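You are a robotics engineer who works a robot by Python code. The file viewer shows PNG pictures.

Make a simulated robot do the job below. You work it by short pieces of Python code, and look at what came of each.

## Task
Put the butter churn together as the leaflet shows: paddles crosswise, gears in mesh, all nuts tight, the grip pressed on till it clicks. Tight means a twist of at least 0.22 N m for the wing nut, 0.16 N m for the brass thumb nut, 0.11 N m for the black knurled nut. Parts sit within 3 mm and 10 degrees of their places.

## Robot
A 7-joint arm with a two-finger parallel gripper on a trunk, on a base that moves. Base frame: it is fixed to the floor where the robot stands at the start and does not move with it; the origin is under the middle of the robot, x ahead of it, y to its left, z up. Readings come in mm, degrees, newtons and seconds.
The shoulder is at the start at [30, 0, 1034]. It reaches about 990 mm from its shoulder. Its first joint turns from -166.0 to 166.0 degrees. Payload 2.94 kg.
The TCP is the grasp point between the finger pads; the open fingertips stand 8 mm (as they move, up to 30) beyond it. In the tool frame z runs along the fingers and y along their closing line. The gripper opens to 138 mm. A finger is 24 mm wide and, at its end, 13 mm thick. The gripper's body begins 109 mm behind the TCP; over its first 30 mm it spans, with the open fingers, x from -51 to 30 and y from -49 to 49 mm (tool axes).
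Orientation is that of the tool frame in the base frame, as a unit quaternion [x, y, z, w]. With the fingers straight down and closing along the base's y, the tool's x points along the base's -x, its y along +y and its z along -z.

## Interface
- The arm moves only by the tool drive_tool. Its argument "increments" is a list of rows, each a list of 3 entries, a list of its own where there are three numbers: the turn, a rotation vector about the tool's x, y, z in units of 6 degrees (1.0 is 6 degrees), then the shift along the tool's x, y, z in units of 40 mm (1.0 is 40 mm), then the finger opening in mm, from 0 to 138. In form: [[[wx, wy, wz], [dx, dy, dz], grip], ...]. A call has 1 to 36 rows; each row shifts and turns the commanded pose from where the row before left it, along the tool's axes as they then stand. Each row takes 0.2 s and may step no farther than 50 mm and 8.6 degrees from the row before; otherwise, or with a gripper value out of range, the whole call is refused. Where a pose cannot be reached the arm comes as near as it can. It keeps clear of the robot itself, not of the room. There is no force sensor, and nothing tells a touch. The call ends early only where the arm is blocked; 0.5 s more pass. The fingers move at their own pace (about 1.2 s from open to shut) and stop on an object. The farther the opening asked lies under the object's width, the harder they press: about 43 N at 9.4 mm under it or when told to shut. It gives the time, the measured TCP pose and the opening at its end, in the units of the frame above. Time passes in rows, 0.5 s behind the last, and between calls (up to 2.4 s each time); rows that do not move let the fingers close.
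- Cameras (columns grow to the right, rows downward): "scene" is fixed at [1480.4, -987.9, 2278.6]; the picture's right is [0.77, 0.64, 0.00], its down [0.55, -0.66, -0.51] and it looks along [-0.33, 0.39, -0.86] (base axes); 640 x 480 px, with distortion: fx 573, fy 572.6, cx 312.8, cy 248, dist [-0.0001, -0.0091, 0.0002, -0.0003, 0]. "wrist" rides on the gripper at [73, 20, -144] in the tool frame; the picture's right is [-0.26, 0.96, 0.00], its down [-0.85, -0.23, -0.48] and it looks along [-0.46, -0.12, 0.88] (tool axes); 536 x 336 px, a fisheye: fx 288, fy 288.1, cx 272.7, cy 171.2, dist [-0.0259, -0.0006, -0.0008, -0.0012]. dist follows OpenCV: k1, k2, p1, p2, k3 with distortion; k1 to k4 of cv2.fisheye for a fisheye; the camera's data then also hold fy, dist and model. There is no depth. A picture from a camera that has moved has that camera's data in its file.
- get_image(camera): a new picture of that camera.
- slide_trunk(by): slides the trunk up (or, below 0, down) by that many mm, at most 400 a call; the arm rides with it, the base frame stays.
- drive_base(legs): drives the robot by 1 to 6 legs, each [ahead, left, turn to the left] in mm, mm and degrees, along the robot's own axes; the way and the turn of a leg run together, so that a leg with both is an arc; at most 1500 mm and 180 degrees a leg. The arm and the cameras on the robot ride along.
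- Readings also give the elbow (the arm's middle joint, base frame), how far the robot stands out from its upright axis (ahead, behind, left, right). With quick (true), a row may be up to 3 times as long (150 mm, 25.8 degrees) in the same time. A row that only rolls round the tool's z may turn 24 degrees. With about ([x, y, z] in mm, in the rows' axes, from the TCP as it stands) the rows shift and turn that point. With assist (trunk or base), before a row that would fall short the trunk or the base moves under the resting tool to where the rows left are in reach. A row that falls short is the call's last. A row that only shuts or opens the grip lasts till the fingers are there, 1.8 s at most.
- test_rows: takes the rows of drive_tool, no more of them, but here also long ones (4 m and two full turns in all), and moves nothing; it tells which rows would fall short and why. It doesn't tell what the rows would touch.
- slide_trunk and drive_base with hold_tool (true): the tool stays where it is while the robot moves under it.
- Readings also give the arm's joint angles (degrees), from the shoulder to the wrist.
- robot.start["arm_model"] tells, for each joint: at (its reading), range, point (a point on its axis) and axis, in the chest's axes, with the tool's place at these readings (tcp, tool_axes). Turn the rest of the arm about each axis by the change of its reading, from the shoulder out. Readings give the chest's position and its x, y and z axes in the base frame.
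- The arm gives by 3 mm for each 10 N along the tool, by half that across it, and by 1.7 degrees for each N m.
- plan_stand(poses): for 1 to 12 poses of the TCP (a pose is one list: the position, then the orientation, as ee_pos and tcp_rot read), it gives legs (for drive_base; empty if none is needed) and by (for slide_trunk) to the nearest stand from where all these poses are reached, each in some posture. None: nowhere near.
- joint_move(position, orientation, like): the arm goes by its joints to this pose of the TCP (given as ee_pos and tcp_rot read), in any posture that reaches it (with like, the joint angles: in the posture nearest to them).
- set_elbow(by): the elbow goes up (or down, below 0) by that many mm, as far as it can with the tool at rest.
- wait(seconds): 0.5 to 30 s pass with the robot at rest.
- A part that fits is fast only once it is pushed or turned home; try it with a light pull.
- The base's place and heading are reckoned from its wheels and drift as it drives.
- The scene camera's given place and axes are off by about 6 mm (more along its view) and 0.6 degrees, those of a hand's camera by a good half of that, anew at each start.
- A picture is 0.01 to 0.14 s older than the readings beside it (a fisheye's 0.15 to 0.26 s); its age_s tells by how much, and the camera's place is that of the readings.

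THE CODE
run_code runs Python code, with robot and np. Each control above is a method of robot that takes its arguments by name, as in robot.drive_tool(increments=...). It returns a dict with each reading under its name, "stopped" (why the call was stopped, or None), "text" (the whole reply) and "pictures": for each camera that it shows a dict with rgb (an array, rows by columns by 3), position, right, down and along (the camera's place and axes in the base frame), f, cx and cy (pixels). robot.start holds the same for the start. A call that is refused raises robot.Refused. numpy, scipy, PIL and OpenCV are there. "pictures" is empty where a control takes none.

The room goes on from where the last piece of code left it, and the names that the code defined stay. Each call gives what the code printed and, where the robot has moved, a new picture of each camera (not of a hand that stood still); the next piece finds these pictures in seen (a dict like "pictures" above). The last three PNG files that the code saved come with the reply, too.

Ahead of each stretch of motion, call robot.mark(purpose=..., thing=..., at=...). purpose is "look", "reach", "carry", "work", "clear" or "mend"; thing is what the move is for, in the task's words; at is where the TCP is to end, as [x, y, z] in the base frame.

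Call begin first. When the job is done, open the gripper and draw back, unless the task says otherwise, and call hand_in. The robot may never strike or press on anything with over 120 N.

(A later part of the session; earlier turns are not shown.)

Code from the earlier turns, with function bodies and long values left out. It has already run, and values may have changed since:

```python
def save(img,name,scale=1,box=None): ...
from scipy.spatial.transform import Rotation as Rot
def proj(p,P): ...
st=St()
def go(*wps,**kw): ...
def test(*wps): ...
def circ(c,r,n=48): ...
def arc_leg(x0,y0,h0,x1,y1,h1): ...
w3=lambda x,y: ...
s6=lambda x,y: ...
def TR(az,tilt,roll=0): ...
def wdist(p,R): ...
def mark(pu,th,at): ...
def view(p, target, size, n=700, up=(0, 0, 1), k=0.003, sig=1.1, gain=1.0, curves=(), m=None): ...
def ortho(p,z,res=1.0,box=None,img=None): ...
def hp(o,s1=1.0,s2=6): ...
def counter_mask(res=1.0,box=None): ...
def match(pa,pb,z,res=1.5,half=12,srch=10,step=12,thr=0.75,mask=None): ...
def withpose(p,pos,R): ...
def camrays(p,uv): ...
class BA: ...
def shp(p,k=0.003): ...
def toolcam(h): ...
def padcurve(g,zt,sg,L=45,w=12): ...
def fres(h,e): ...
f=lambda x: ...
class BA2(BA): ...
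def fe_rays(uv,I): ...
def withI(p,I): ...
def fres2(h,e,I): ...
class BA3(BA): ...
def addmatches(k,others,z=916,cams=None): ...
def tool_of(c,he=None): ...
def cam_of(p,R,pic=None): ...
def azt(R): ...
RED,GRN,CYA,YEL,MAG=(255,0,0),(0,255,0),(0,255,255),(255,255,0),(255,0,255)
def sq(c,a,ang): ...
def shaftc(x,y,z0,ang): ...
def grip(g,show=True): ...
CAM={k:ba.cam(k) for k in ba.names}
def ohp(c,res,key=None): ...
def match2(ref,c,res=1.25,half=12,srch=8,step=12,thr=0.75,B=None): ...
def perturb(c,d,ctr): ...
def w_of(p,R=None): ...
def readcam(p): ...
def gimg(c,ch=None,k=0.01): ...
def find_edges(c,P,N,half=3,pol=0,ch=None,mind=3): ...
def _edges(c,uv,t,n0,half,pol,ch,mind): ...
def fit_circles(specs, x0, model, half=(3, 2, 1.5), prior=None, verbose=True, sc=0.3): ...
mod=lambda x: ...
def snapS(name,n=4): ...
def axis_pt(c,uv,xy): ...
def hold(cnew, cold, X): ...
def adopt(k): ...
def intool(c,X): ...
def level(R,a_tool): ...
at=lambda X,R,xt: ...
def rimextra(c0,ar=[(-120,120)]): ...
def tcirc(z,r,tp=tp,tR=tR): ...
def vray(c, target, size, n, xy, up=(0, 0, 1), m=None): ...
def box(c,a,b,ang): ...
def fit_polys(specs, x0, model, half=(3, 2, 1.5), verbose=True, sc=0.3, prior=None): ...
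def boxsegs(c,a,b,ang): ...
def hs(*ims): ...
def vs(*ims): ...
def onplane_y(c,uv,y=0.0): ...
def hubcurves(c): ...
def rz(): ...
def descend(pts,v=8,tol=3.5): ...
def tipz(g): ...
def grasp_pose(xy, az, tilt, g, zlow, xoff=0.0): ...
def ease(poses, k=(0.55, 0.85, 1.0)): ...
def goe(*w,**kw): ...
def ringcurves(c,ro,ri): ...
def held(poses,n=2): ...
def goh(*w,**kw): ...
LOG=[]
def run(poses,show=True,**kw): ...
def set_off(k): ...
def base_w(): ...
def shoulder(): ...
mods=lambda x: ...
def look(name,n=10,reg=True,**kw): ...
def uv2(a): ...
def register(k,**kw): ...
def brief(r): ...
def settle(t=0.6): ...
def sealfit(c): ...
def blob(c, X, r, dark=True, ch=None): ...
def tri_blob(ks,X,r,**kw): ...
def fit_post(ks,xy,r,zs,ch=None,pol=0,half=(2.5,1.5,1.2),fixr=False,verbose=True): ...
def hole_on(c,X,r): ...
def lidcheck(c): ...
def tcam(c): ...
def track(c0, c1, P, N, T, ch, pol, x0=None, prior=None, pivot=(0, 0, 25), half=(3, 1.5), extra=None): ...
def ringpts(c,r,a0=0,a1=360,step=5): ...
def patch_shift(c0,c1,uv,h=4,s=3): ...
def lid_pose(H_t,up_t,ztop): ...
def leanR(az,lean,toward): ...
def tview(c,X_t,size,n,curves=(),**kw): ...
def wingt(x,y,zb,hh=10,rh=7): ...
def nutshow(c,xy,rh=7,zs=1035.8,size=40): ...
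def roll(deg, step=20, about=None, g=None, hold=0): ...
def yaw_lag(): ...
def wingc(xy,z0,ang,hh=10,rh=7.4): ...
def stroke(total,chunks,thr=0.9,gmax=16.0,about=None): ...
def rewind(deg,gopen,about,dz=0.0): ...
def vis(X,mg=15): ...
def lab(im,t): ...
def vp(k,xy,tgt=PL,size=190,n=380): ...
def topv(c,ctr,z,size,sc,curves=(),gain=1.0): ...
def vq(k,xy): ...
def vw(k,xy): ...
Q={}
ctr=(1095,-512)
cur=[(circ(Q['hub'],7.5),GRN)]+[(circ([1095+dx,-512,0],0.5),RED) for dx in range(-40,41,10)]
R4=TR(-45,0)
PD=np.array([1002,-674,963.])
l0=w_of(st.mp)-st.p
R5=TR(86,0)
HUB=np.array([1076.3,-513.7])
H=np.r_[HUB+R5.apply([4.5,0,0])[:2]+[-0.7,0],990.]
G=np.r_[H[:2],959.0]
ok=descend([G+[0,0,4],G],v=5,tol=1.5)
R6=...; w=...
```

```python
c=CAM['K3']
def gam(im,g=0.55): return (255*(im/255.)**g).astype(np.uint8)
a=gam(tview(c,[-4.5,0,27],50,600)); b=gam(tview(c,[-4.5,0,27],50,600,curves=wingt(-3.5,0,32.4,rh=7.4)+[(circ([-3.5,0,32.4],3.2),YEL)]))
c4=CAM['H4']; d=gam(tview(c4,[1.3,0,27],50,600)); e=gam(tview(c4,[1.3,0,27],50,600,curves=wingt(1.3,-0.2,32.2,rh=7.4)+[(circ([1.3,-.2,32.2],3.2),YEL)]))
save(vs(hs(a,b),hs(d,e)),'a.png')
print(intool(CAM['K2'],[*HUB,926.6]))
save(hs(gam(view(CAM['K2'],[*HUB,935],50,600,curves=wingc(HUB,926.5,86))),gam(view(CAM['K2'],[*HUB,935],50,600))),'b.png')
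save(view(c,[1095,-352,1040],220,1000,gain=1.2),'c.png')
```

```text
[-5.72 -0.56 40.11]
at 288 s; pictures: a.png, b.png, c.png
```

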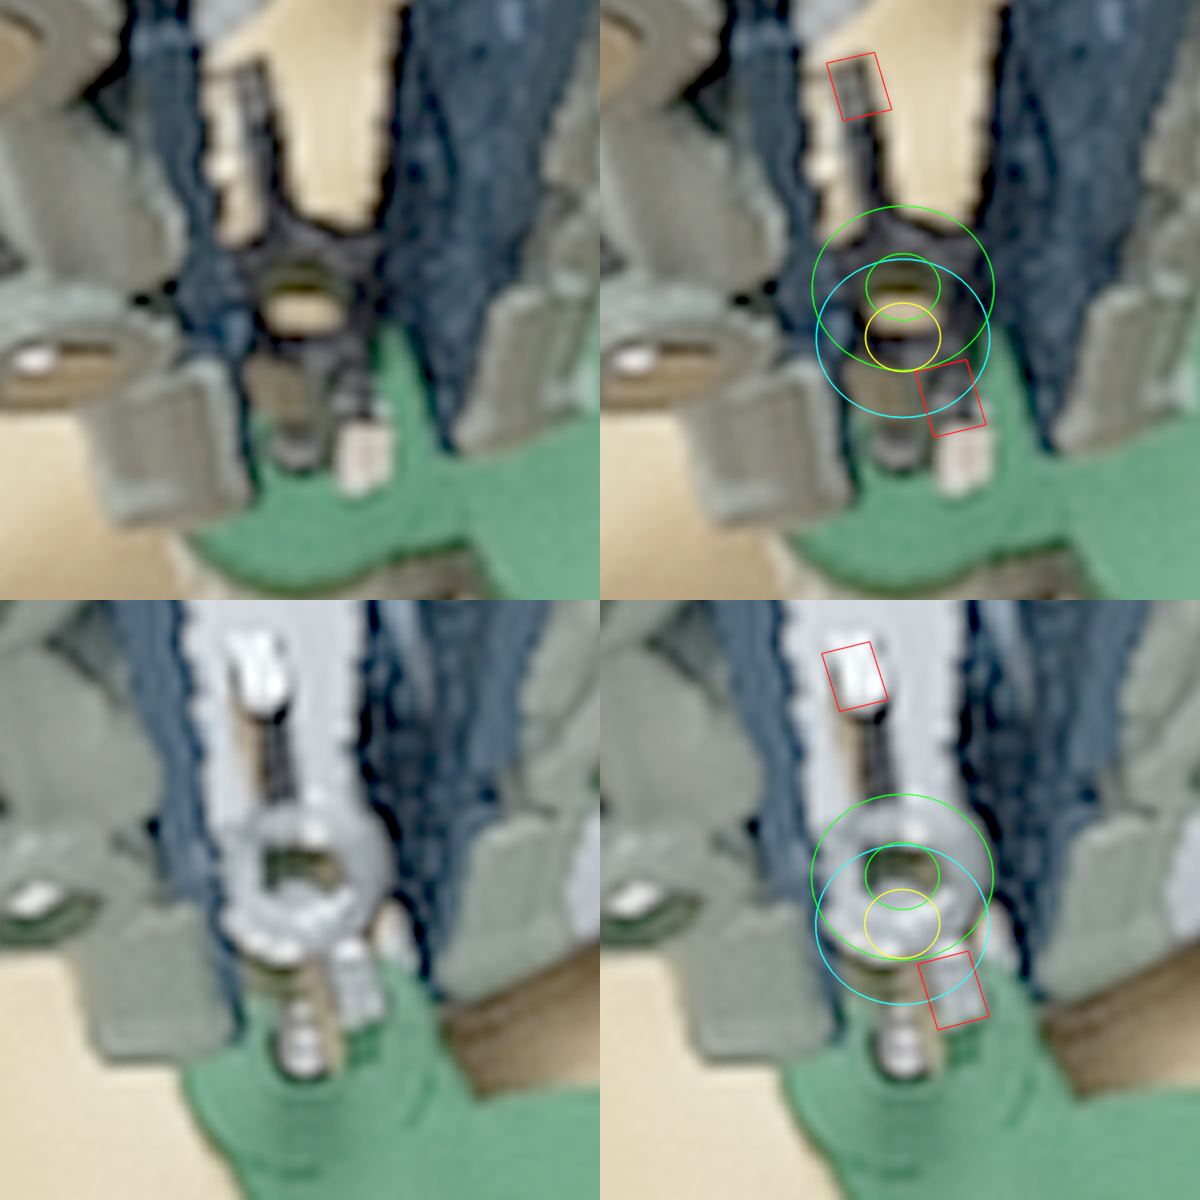

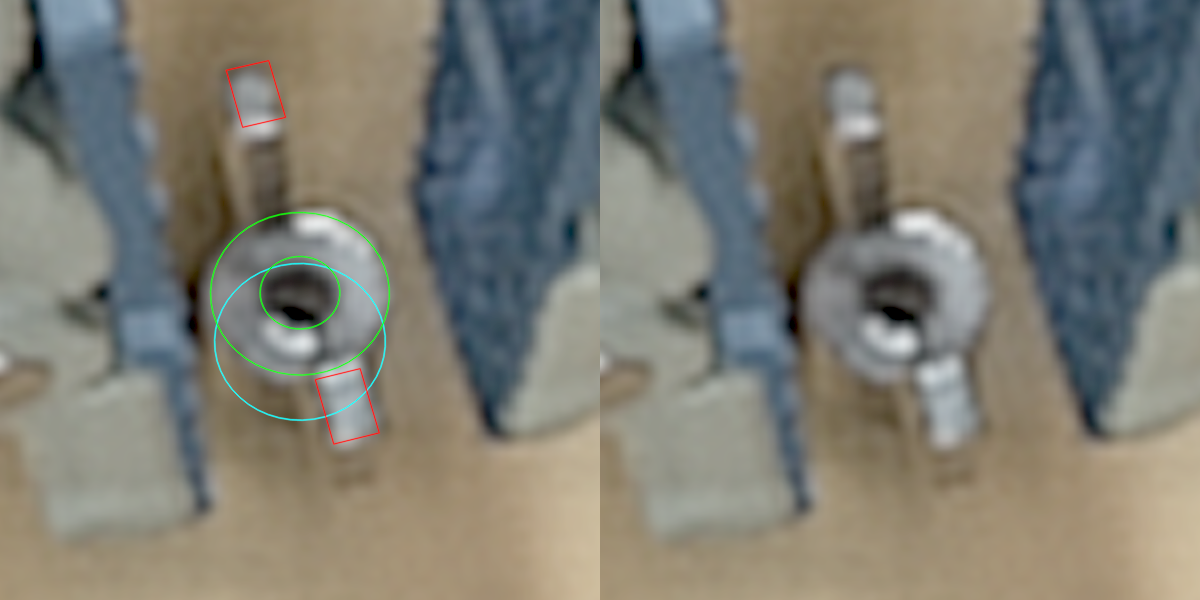

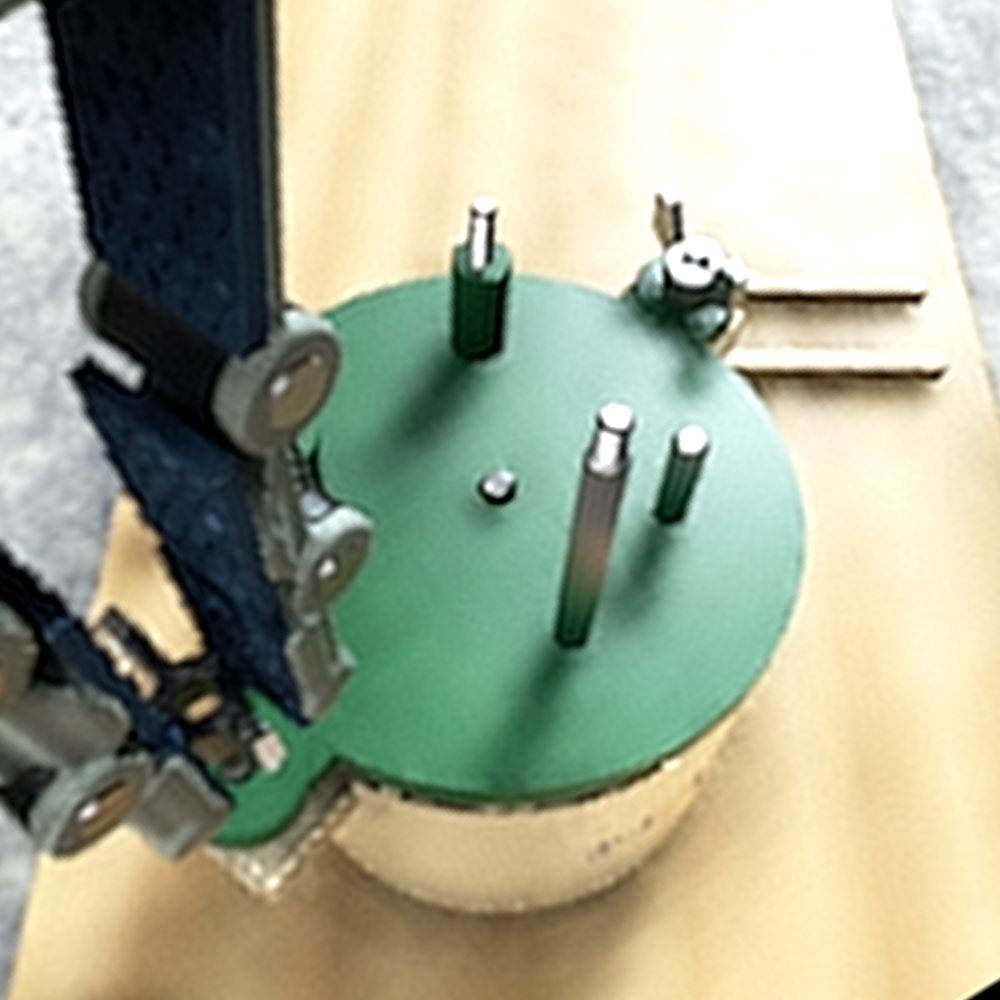

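```python
def lidmodel(x):
    # x: cx,cy,cz(top centre),ear az,tilt about across-axis (+: ear2 up),tilt about ear axis
    R=Rot.from_euler('z',x[3],degrees=True)*Rot.from_euler('y',x[4],degrees=True)*Rot.from_euler('x',x[5],degrees=True)
    return lambda P: np.array(x[:3])+R.apply(np.array(P,float))
def pol(r,a,z=0): return [r*np.cos(np.radians(a)),r*np.sin(np.radians(a)),z]
def lidcur(x,rl=66):
    T=lidmodel(x); o=[(T(circ([0,0,0],rl,120)),RED)]
    for s in(1,-1): o+=[(T(circ([s*79.8,0,0],12.7)),RED),(T(circ([s*79.8,0,0],3.7)),YEL)]
    for a in(43,137): o+=[(T(circ(pol(43.4,a,26),7)),YEL),(T(circ(pol(43.4,a,41.5),3)),CYA),(T(circ(pol(43.4,a,0),7)),YEL)]
    o+=[(T(circ(pol(38.2,-60,26.5),4)),CYA),(T(circ(pol(38.2,-60,0),4)),YEL),(T(circ(pol(38.2,-120,58.5),4)),YEL),(T(circ(pol(38.2,-120,70),3)),CYA),(T(circ(pol(38.2,-120,0),4)),YEL)]
    return o
x0=[1095,-351,1041,50.5,4.6,0]
save(hs(view(c,[1095,-352,1040],200,800,gain=1.0,curves=lidcur(x0)),view(CAM['I4'],[1095,-352,1040],200,800,gain=1.0,curves=lidcur(x0))),'a.png')
t=[1044.5,-412.5,1048]
save(hs(*[lab(gam(view(CAM[k],t,50,500,curves=[(circ([1044.5,-412.5,1048.5],3),RED)]),0.7),k) for k in ['K3','I4','S12']]),'b.png')
```

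```text
at 288 s; pictures: a.png, b.png
```

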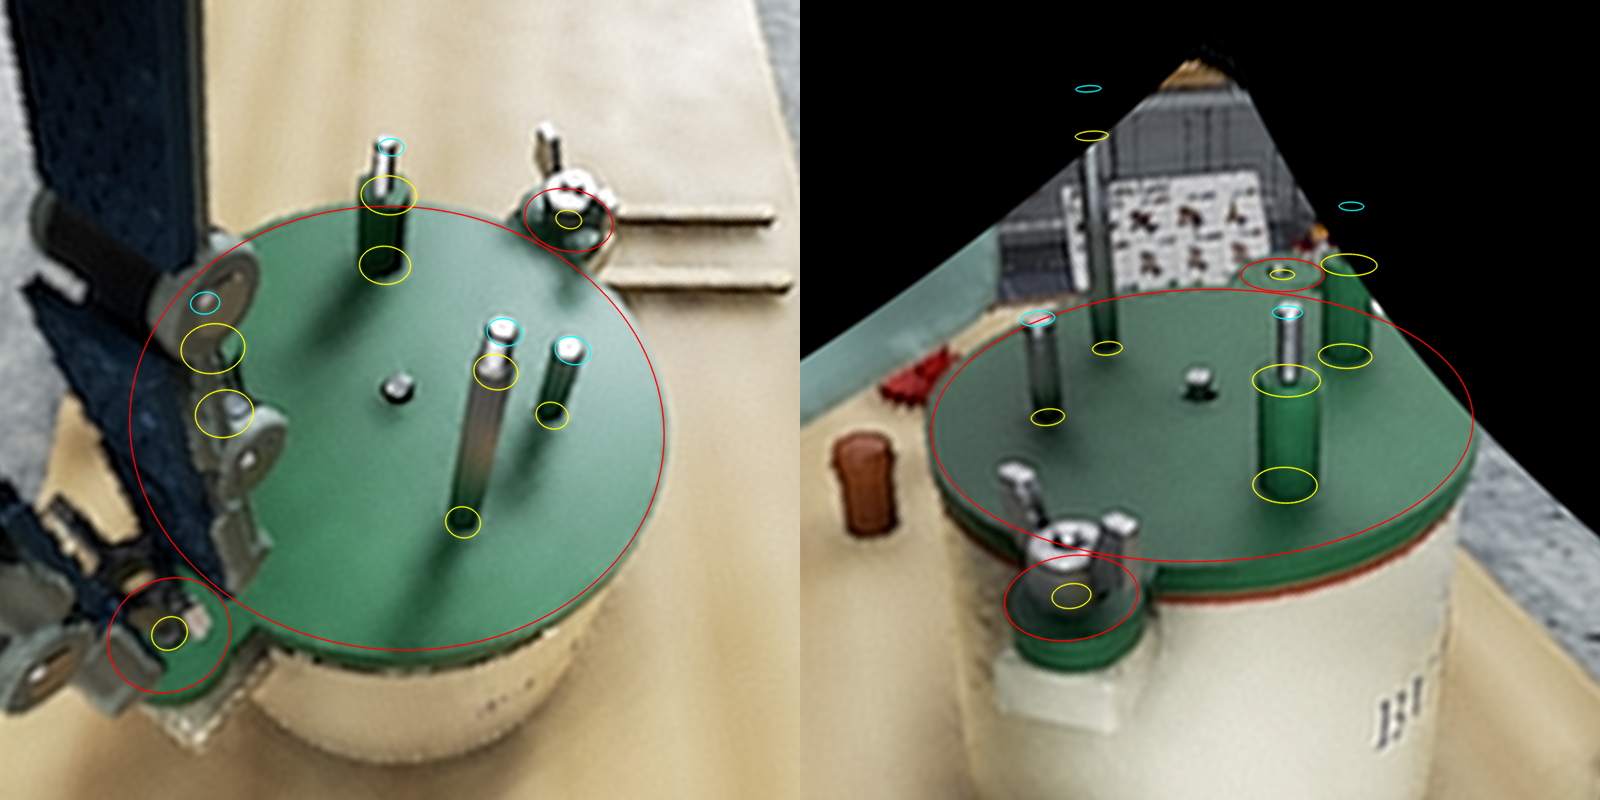

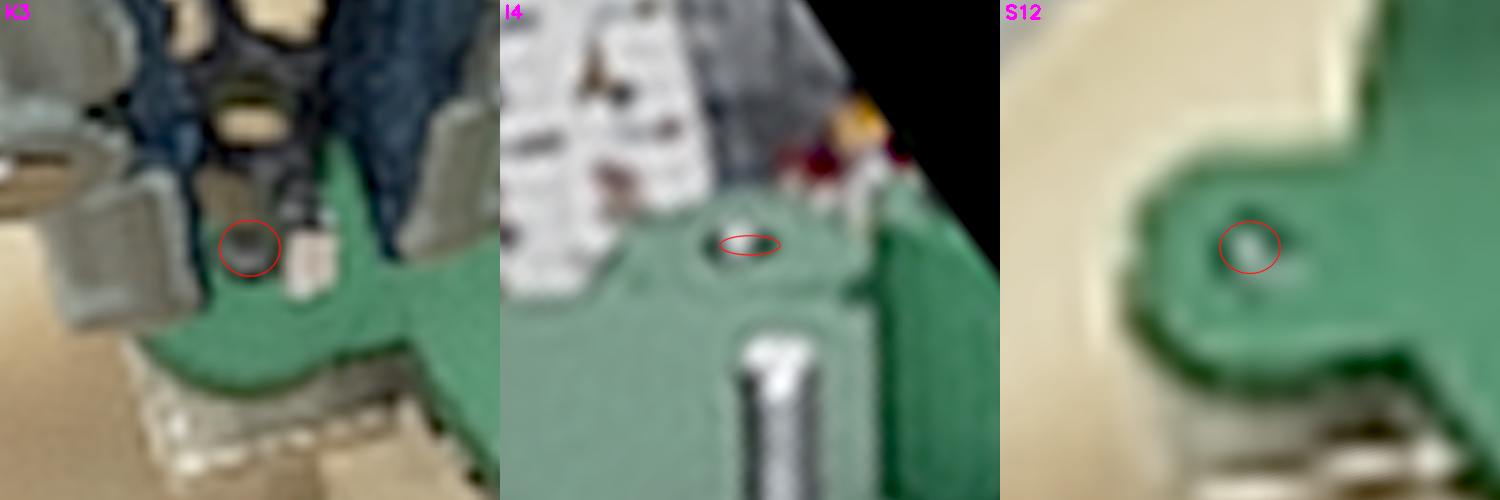

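```python
adopt('K3'); set_off('K3')
ST2=np.array([1044.4,-412.6]); nut_t=np.array([-3.5,-0.1,32.6])
go(dict(p=at([*ST2,1058],R6,nut_t),R=R6,v=17),dict(p=at([*ST2,1052.5],R6,nut_t),v=6)); settle(0.5); look('K4'); c=CAM['K4']
tp,tR=tool_of(c); N=tp+tR.apply(nut_t); print('nut bottom',N,'off',N[:2]-ST2,azt(tR))
cur=lidcur([1095,-351,1041.2,50.6,4.6,0],67)
save(hs(gam(view(c,[*ST2,1048],50,700,curves=cur[3:5]+cur[:1]),0.7),gam(view(CAM['K3'],[*ST2,1048],50,700,curves=cur[3:5]+cur[:1]),0.7)),'a.png')
save(hs(view(c,[1095,-352,1040],200,800,curves=cur),view(CAM['K3'],[1095,-352,1040],200,800,curves=cur)),'b.png')
```

```text
OFF [array([4.39, 3.23, 0.  ]), -0.057439811197912416]
t 288.6 pos [1047.1 -416.7 1083.2] err [ 0.1 -1.7 -1.9] rot err [-0.08 -0.22  0.57] gap 14.9 J [38.9, 50.6, -10.6, 58.9, 8.5, 71.1, -103.1] stop None
K4 n 798 med px 0.22 tool [1046.48 -414.39 1083.99] [140.3   -0.24   0.04] d [ 0.03  0.11 -0.36  1.83  0.41  0.93] sd [0.02 0.02 0.02 0.19 0.1  0.13] vs cmd 
   true - cmd [-0.53  0.54 -1.11] [-0.18 -0.16  0.3 ]
nut bottom [1043.94 -412.18 1051.38] off [-0.46  0.42] [140.3   -0.24   0.04]
at 289 s; pictures: scene, wrist, a.png, b.png
```

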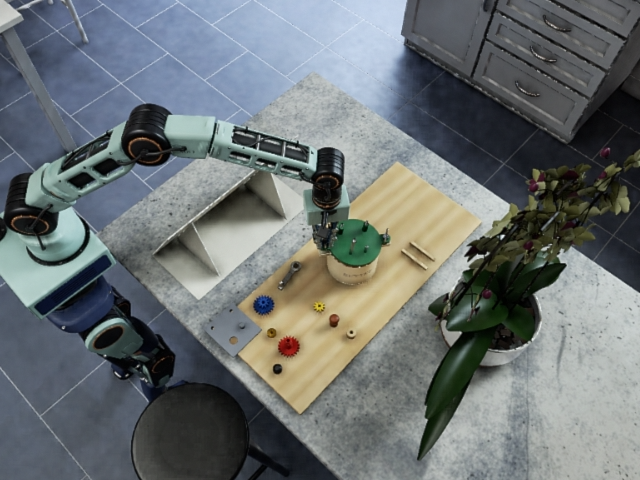

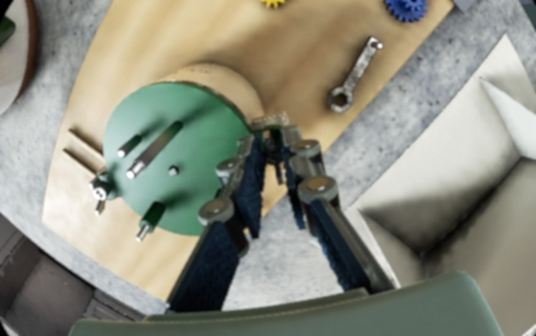

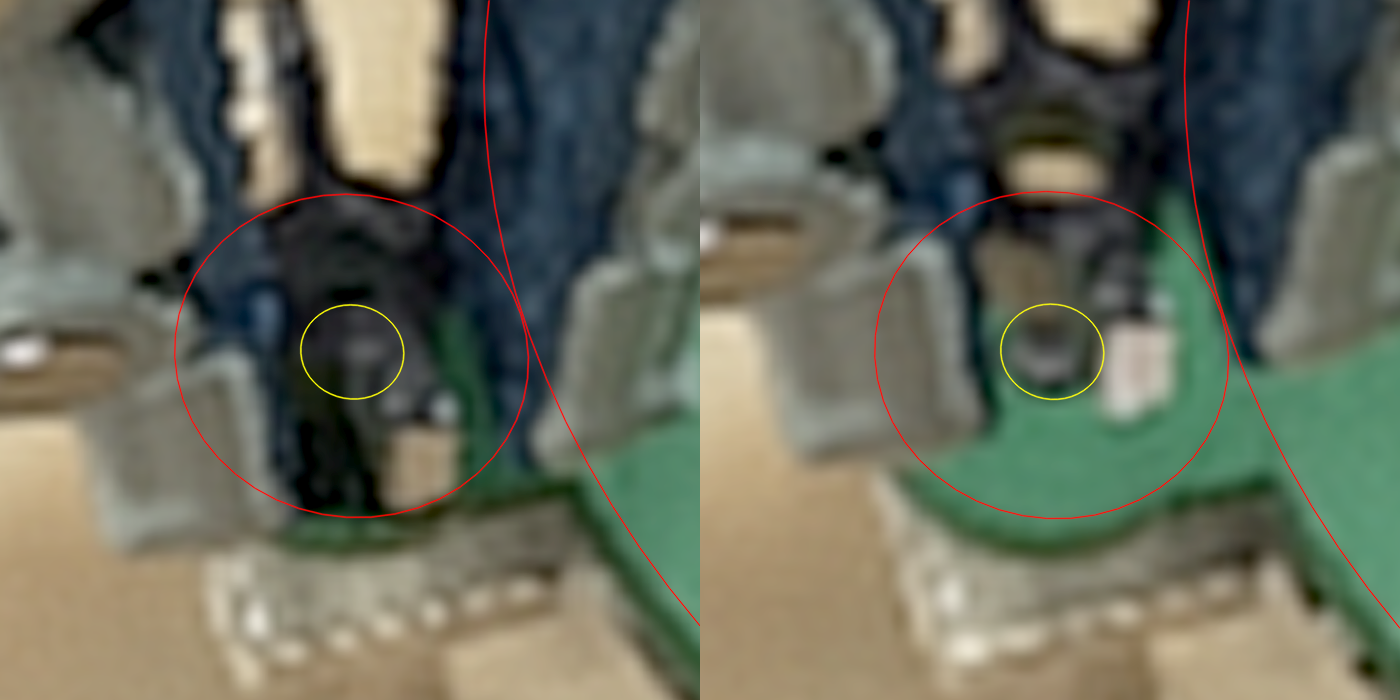

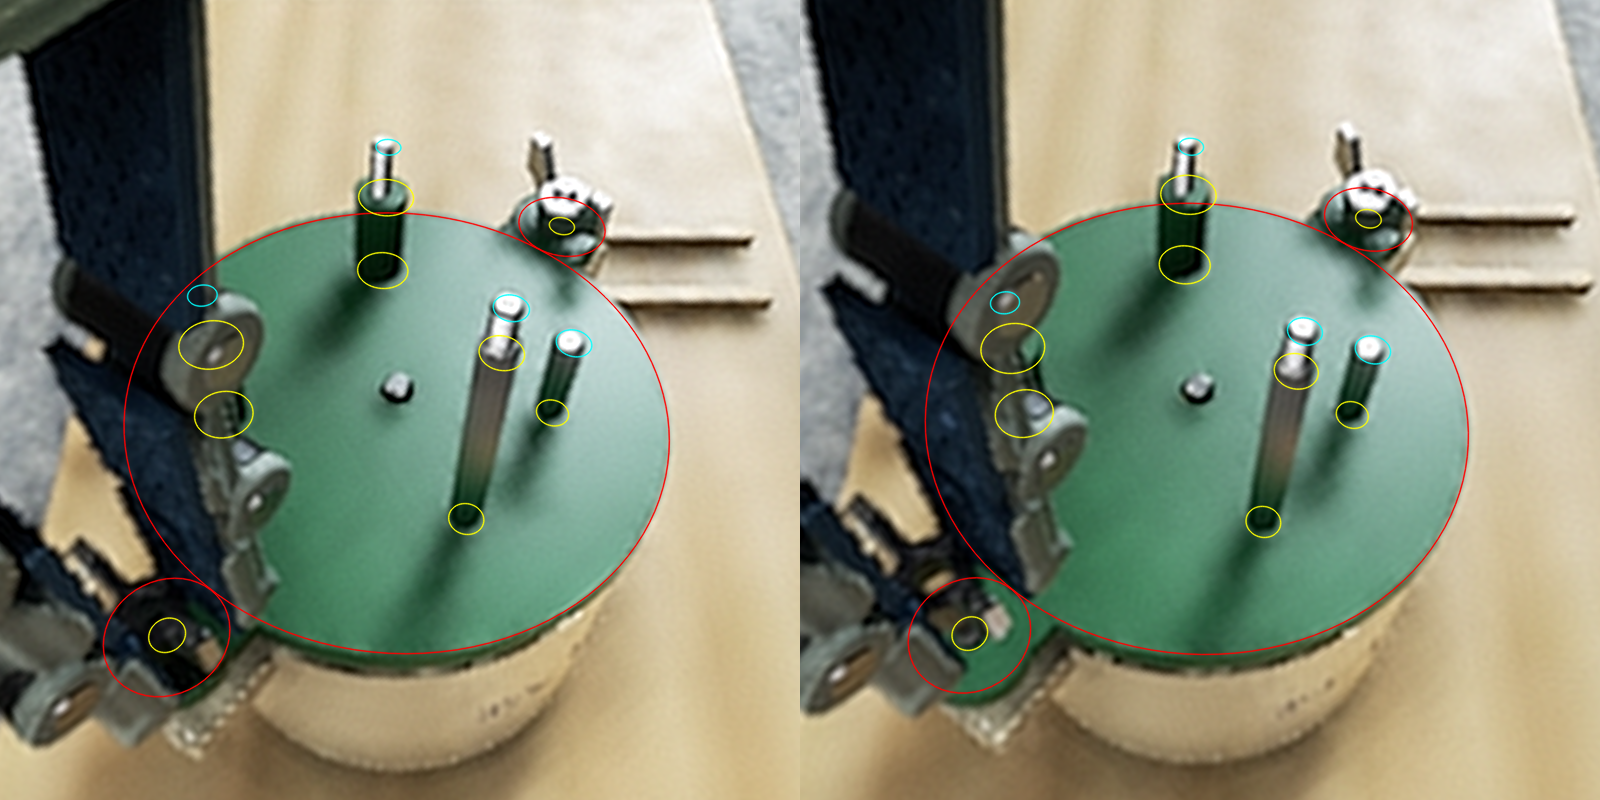

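```python
adopt('K4'); set_off('K4')
mark('work','wing nut',at([*ST2,1041],R6,nut_t))
ok=descend([at([*ST2,z],R6,nut_t) for z in (1050,1047.5,1045.5,1043.5,1041.5)],v=3,tol=2.2)
settle(0.4); look('K5'); c=CAM['K5']
tp,tR=tool_of(c); N=tp+tR.apply(nut_t); print('nut bottom',N,'off',N[:2]-ST2,azt(tR))
save(hs(gam(tview(c,[-4.5,0,27],50,600),0.55),gam(tview(CAM['K4'],[-4.5,0,27],50,600),0.55)),'a.png')
save(hs(view(c,[1095,-352,1040],200,800,curves=cur),view(CAM['K4'],[1095,-352,1040],200,800,curves=cur)),'b.png')
```

```text
OFF [array([6.29, 3.5 , 0.  ]), -0.1374956040421308]
at [1047.  -414.9 1082.6] lag [ 3.45 -0.84 -1.1 ] gap 14.9
at [1047.  -414.9 1080.1] lag [ 3.35 -1.74  1.2 ] gap 14.9
at [1047.  -414.9 1078.1] lag [3.66 0.26 1.4 ] gap 14.9
at [1047.  -414.9 1076.1] lag [ 2.45 -1.64  1.8 ] gap 14.9
at [1047.  -414.9 1074.1] lag [ 2.35 -1.34  4.1 ] gap 14.9
BLOCKED?
Traceback (most recent call last):
  File "code122", line 4, in <module>
    settle(0.4); look('K5'); c=CAM['K5']
    ~~~~~~^^^^^
  File "code69", line 3, in settle
    upd(robot.wait(seconds=t))
        ~~~~~~~~~~^^^^^^^^^^^
Refused: 0.4 is not a number from 0.5 to 30
at 291 s; pictures: scene, wrist
```

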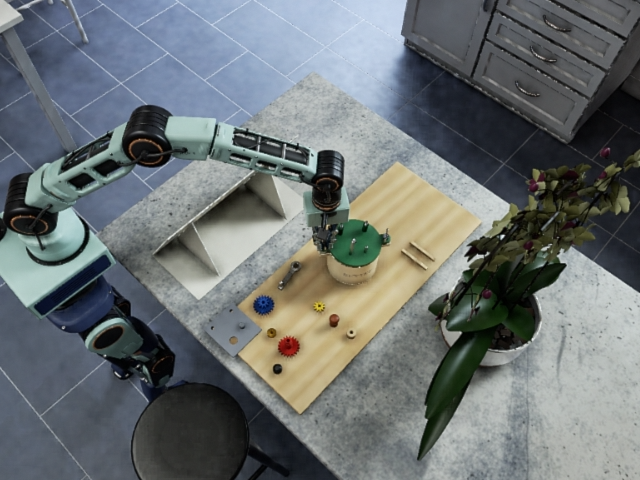

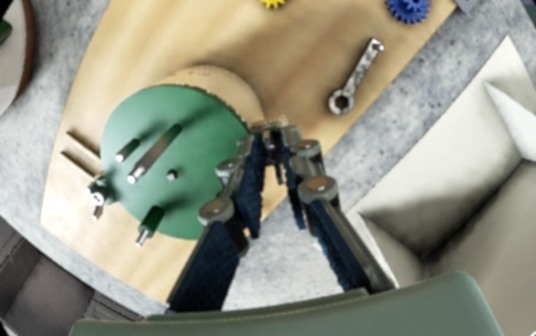

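```python
look('K5'); c=CAM['K5']
tp,tR=tool_of(c); N=tp+tR.apply(nut_t); print('nut bottom',N,'off',N[:2]-ST2,azt(tR))
save(hs(gam(tview(c,[-4.5,0,27],50,600),0.55),gam(tview(CAM['K4'],[-4.5,0,27],50,600),0.55)),'a.png')
save(hs(view(c,[1095,-352,1040],200,800,curves=cur),view(c,[1095,-352,1040],200,800,curves=lidcur([1094.8,-351.2,1039,50.6,2.8,0],67))),'b.png')
for L in LOG[-6:]: print(L['mp'],L['pos'])
```

```text
K5 n 766 med px 0.24 tool [1047.34 -415.68 1078.54] [140.31  -0.19   0.07] d [ 0.03  0.16 -0.23 -2.29 -0.13  1.97] sd [0.02 0.03 0.02 0.19 0.1  0.13] vs cmd 
   true - cmd [ 0.33 -0.75  4.44] [0.   0.05 0.  ]
nut bottom [1044.77 -413.47 1045.93] off [ 0.37 -0.87] [140.31  -0.19   0.07]
[1042.8 -420.  1083.2] None
[1044.3 -419.5 1081.5] None
[1044.2 -420.4 1081.3] None
[1044.5 -418.4 1079.5] None
[1043.3 -420.3 1077.9] None
[1043.2 -420.  1078.2] None
at 291 s; pictures: a.png, b.png
```

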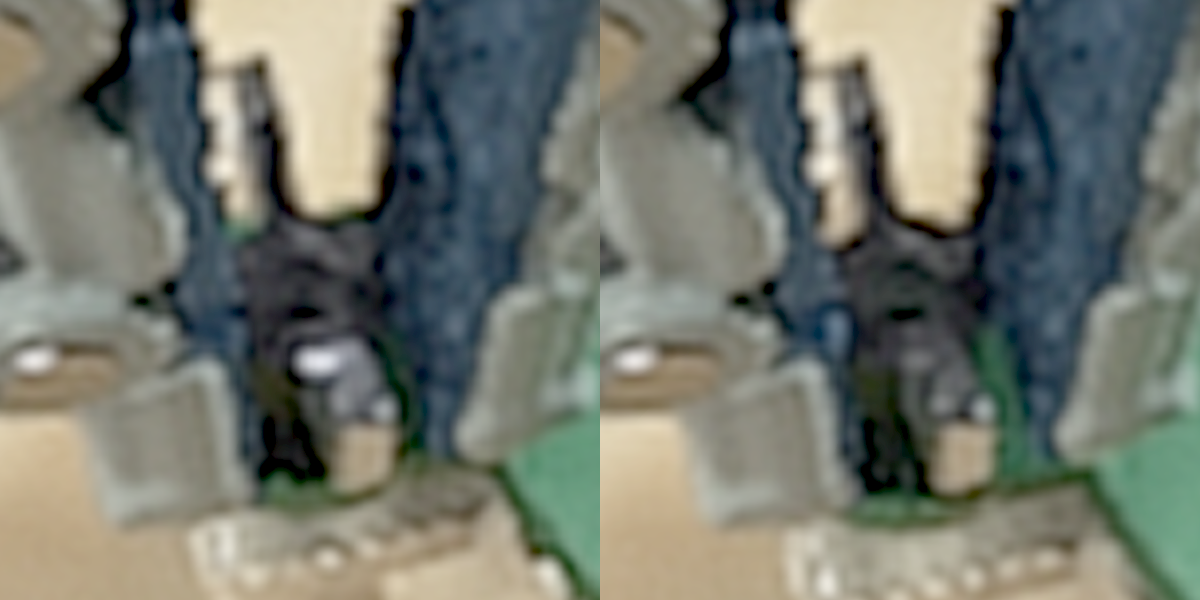

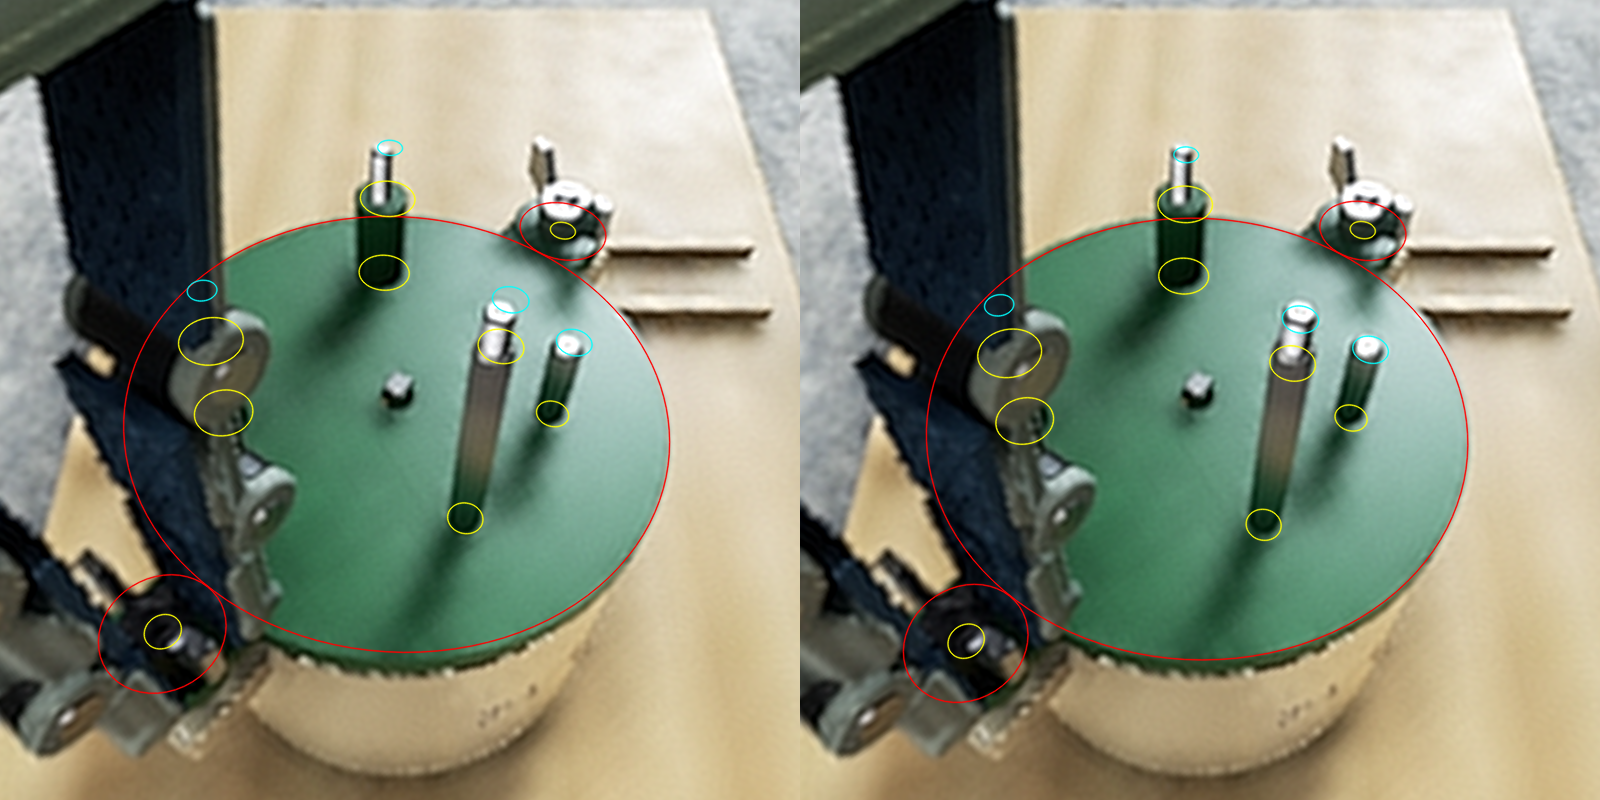

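```python
def spot(c,X,r=3.5):
    return blob(c,X,r,dark=False)
def tilt_est(c,t0):
    # tilt of the lid from the bright top of the tall post
    def top(t):
        x=[1095-0.1*(4.6-t),-351-0.12*(4.6-t),1035.8+5.4*t/4.6,50.6,t,0]; return lidmodel(x)(pol(38.2,-120,70))
    uv=spot(c,top(t0)); ts=np.arange(-1,6,0.02); d=[np.linalg.norm(proj(c,top(t))[0]-uv) for t in ts]; i=np.argmin(d); return round(ts[i],2),round(d[i],2)
print([ (k,tilt_est(CAM[k],t)) for k,t in [('K3',4.6),('K4',4.6),('K5',3.4)]])
descend([at([*ST2,z],R6,nut_t) for z in (1038.5,)],v=3,tol=9)
settle(0.5); look('K6'); c=CAM['K6']
tp,tR=tool_of(c); N=tp+tR.apply(nut_t); print('nut bottom',N,'off',N[:2]-ST2,azt(tR),tilt_est(c,3))
save(hs(gam(tview(c,[-4.5,0,27],50,600),0.55),gam(tview(CAM['K5'],[-4.5,0,27],50,600),0.55)),'a.png')
snapS('S13'); save(hs(*[gam(view(CAM[k],[1070,-390,1030],150,700),0.8) for k in ['S12','S13']]),'b.png')
ims=[lab(view(CAM[k],t,sz,400,gain=1.2),k) for k,t,sz in [('F2',[1210,-95,930],160),('G2',[1060,-130,935],190),('G3',[1142,-366,1035],190),('G5',[1142,-366,1035],190),('F4',[1142,-366,1025],190),('D2',[1060,-130,935],190),('C4',[1060,-130,935],190),('H2',[1142,-366,1030],190)]]
save(vs(hs(*ims[:4]),hs(*ims[4:])),'c.png')
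```

```text
[('K3', (np.float64(4.46), np.float64(1.07))), ('K4', (np.float64(4.38), np.float64(1.19))), ('K5', (np.float64(2.92), np.float64(0.88)))]
at [1047.  -414.9 1071.1] lag [ 2.16 -0.64  4.7 ] gap 14.9
K6 n 755 med px 0.23 tool [1047.44 -415.63 1077.18] [140.31  -0.18  -0.02] d [ 0.02  0.15 -0.22 -1.19  0.79  1.15] sd [0.02 0.03 0.02 0.19 0.1  0.13] vs cmd 
   true - cmd [ 0.42 -0.7   6.08] [0.08 0.   0.01]
nut bottom [1044.9  -413.38 1044.57] off [ 0.5  -0.78] [140.31  -0.18  -0.02] (np.float64(2.6), np.float64(0.74))
at 292 s; pictures: scene, wrist, a.png, b.png, c.png
```

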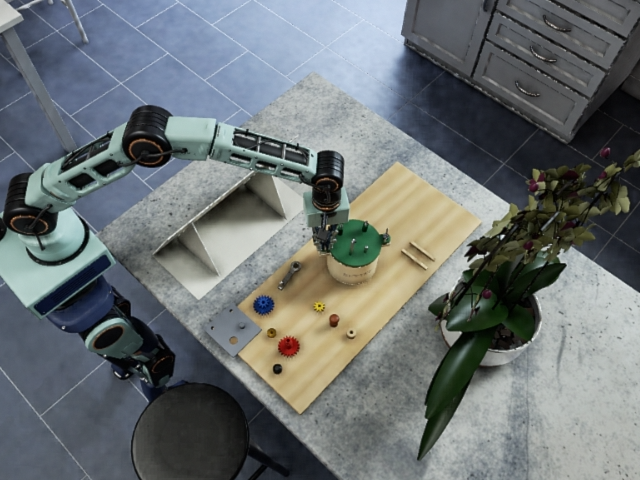

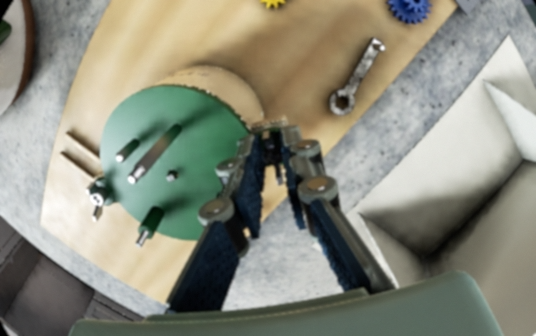

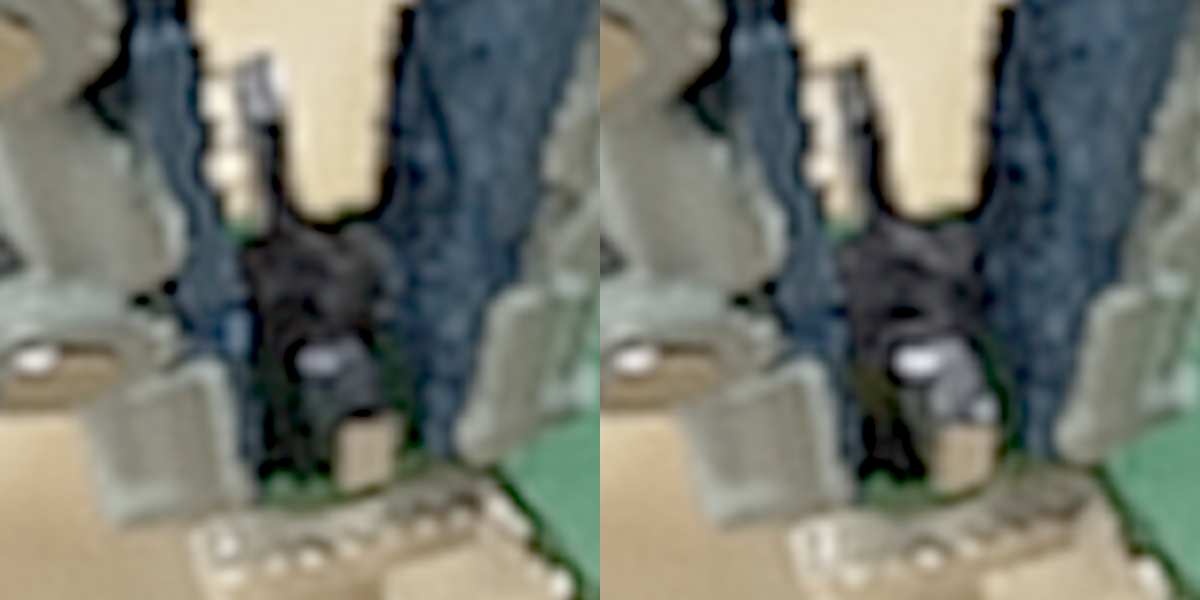

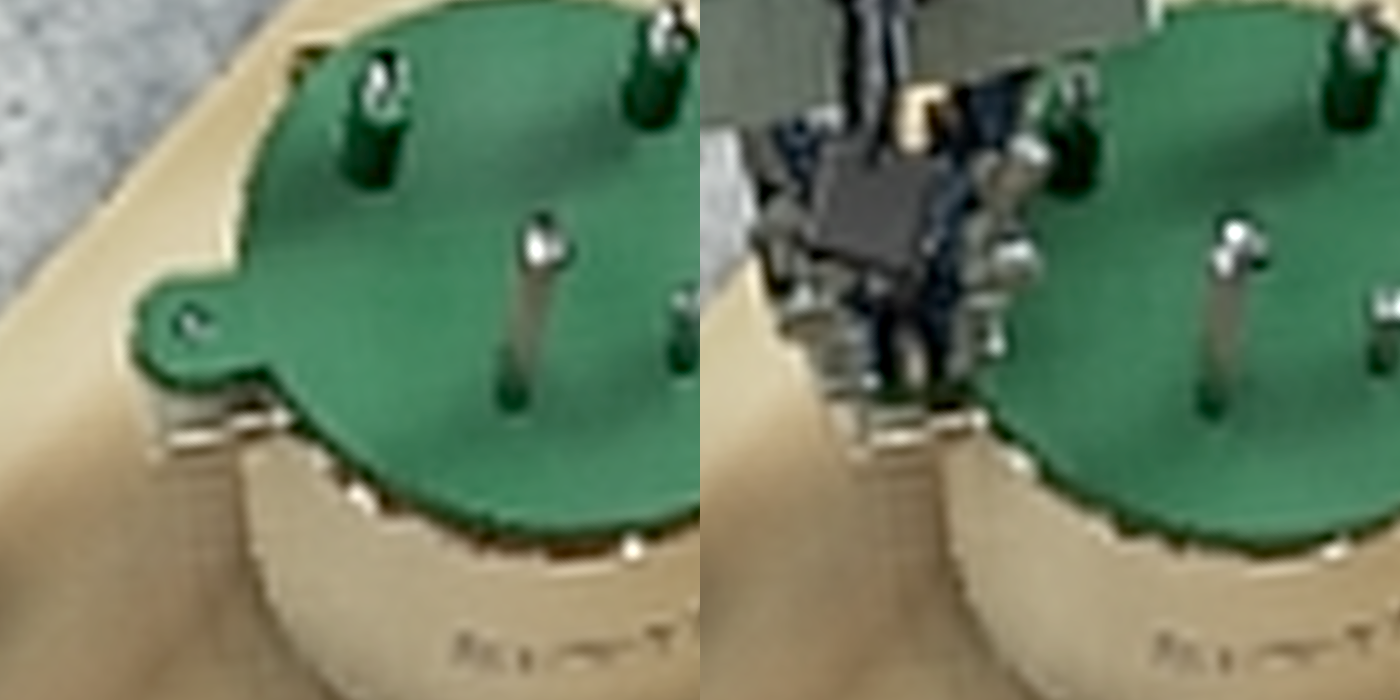

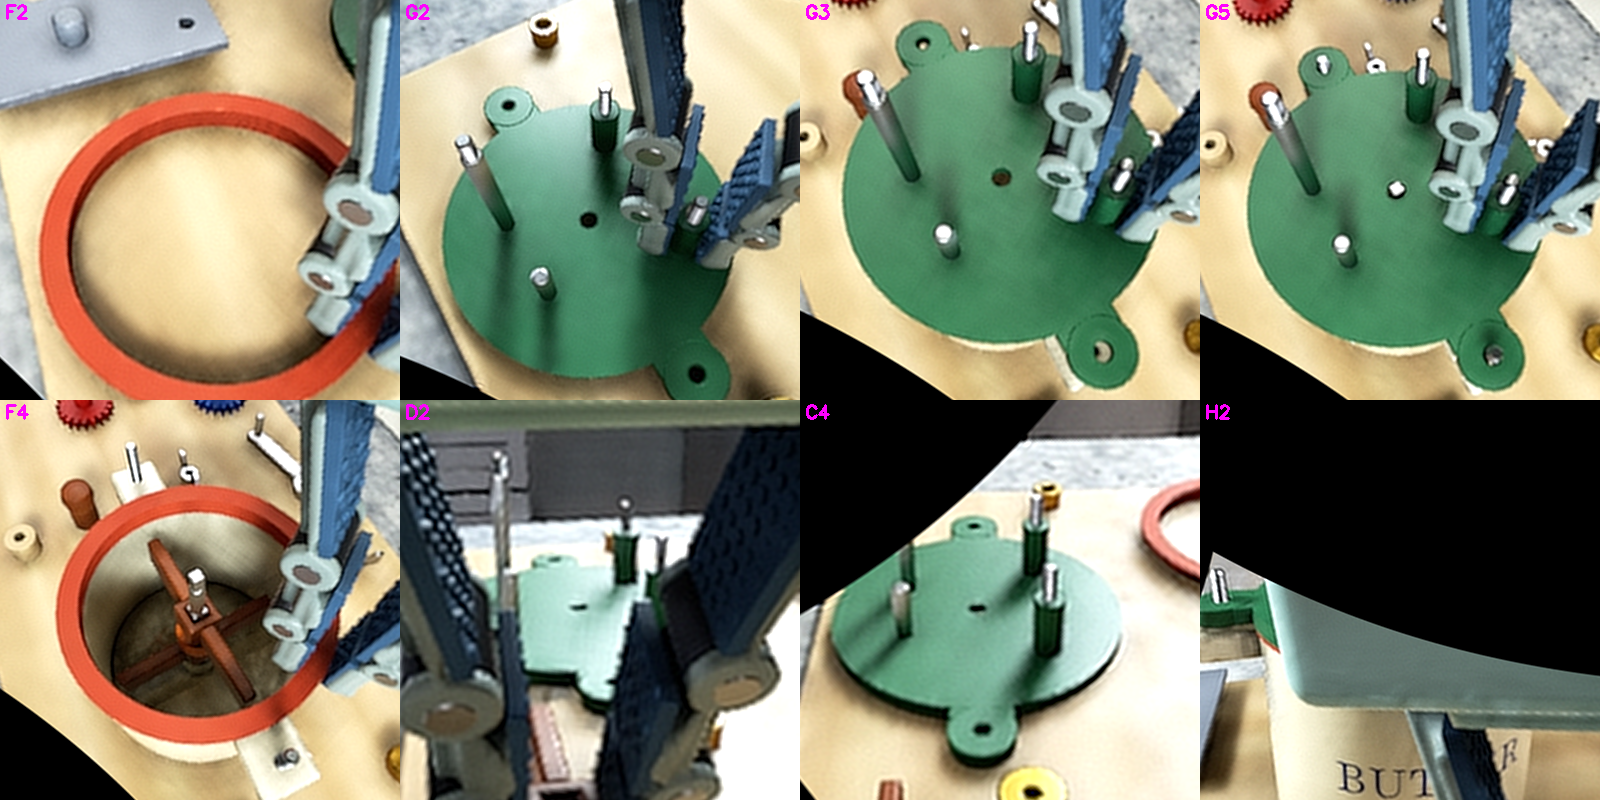

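```python
def rep(name):
    settle(0.5); look(name,verbose=False); c=CAM[name]; tp,tR=tool_of(c); N=tp+tR.apply(nut_t)
    print(name,'tcp',np.round(tp,2),'true-cmd',np.round(tp-st.p,2),'nut z',round(N[2],2),'tilt',tilt_est(c,2.0),'gap',st.gap); return tp
for nm,z in (('K7',1035.5),('K8',1032.5)):
    descend([at([*ST2+[-0.3,0.4],z],R6,nut_t)],v=3,tol=12); rep(nm)
save(hs(*[gam(tview(CAM[k],[-4.5,0,27],50,500),0.55) for k in ['K6','K7','K8']]),'a.png')
save(hs(*[view(CAM[k],[1095,-352,1020],230,750) for k in ['K4','K8']]),'b.png')
```

```text
at [1046.7 -414.5 1068.1] lag [ 3.15 -1.34  7.6 ] gap 15.3
K7 tcp [1047.45 -415.57 1075.98] true-cmd [ 0.73 -1.04  7.88] nut z 1043.37 tilt (np.float64(2.24), np.float64(0.68)) gap 15.3
at [1046.7 -414.5 1065.1] lag [ 2.05 -1.34 10.4 ] gap 15.3
K8 tcp [1047.22 -415.81 1074.86] true-cmd [ 0.5  -1.29  9.76] nut z 1042.25 tilt (np.float64(1.88), np.float64(0.57)) gap 15.3
at 294 s; pictures: scene, wrist, a.png, b.png
```

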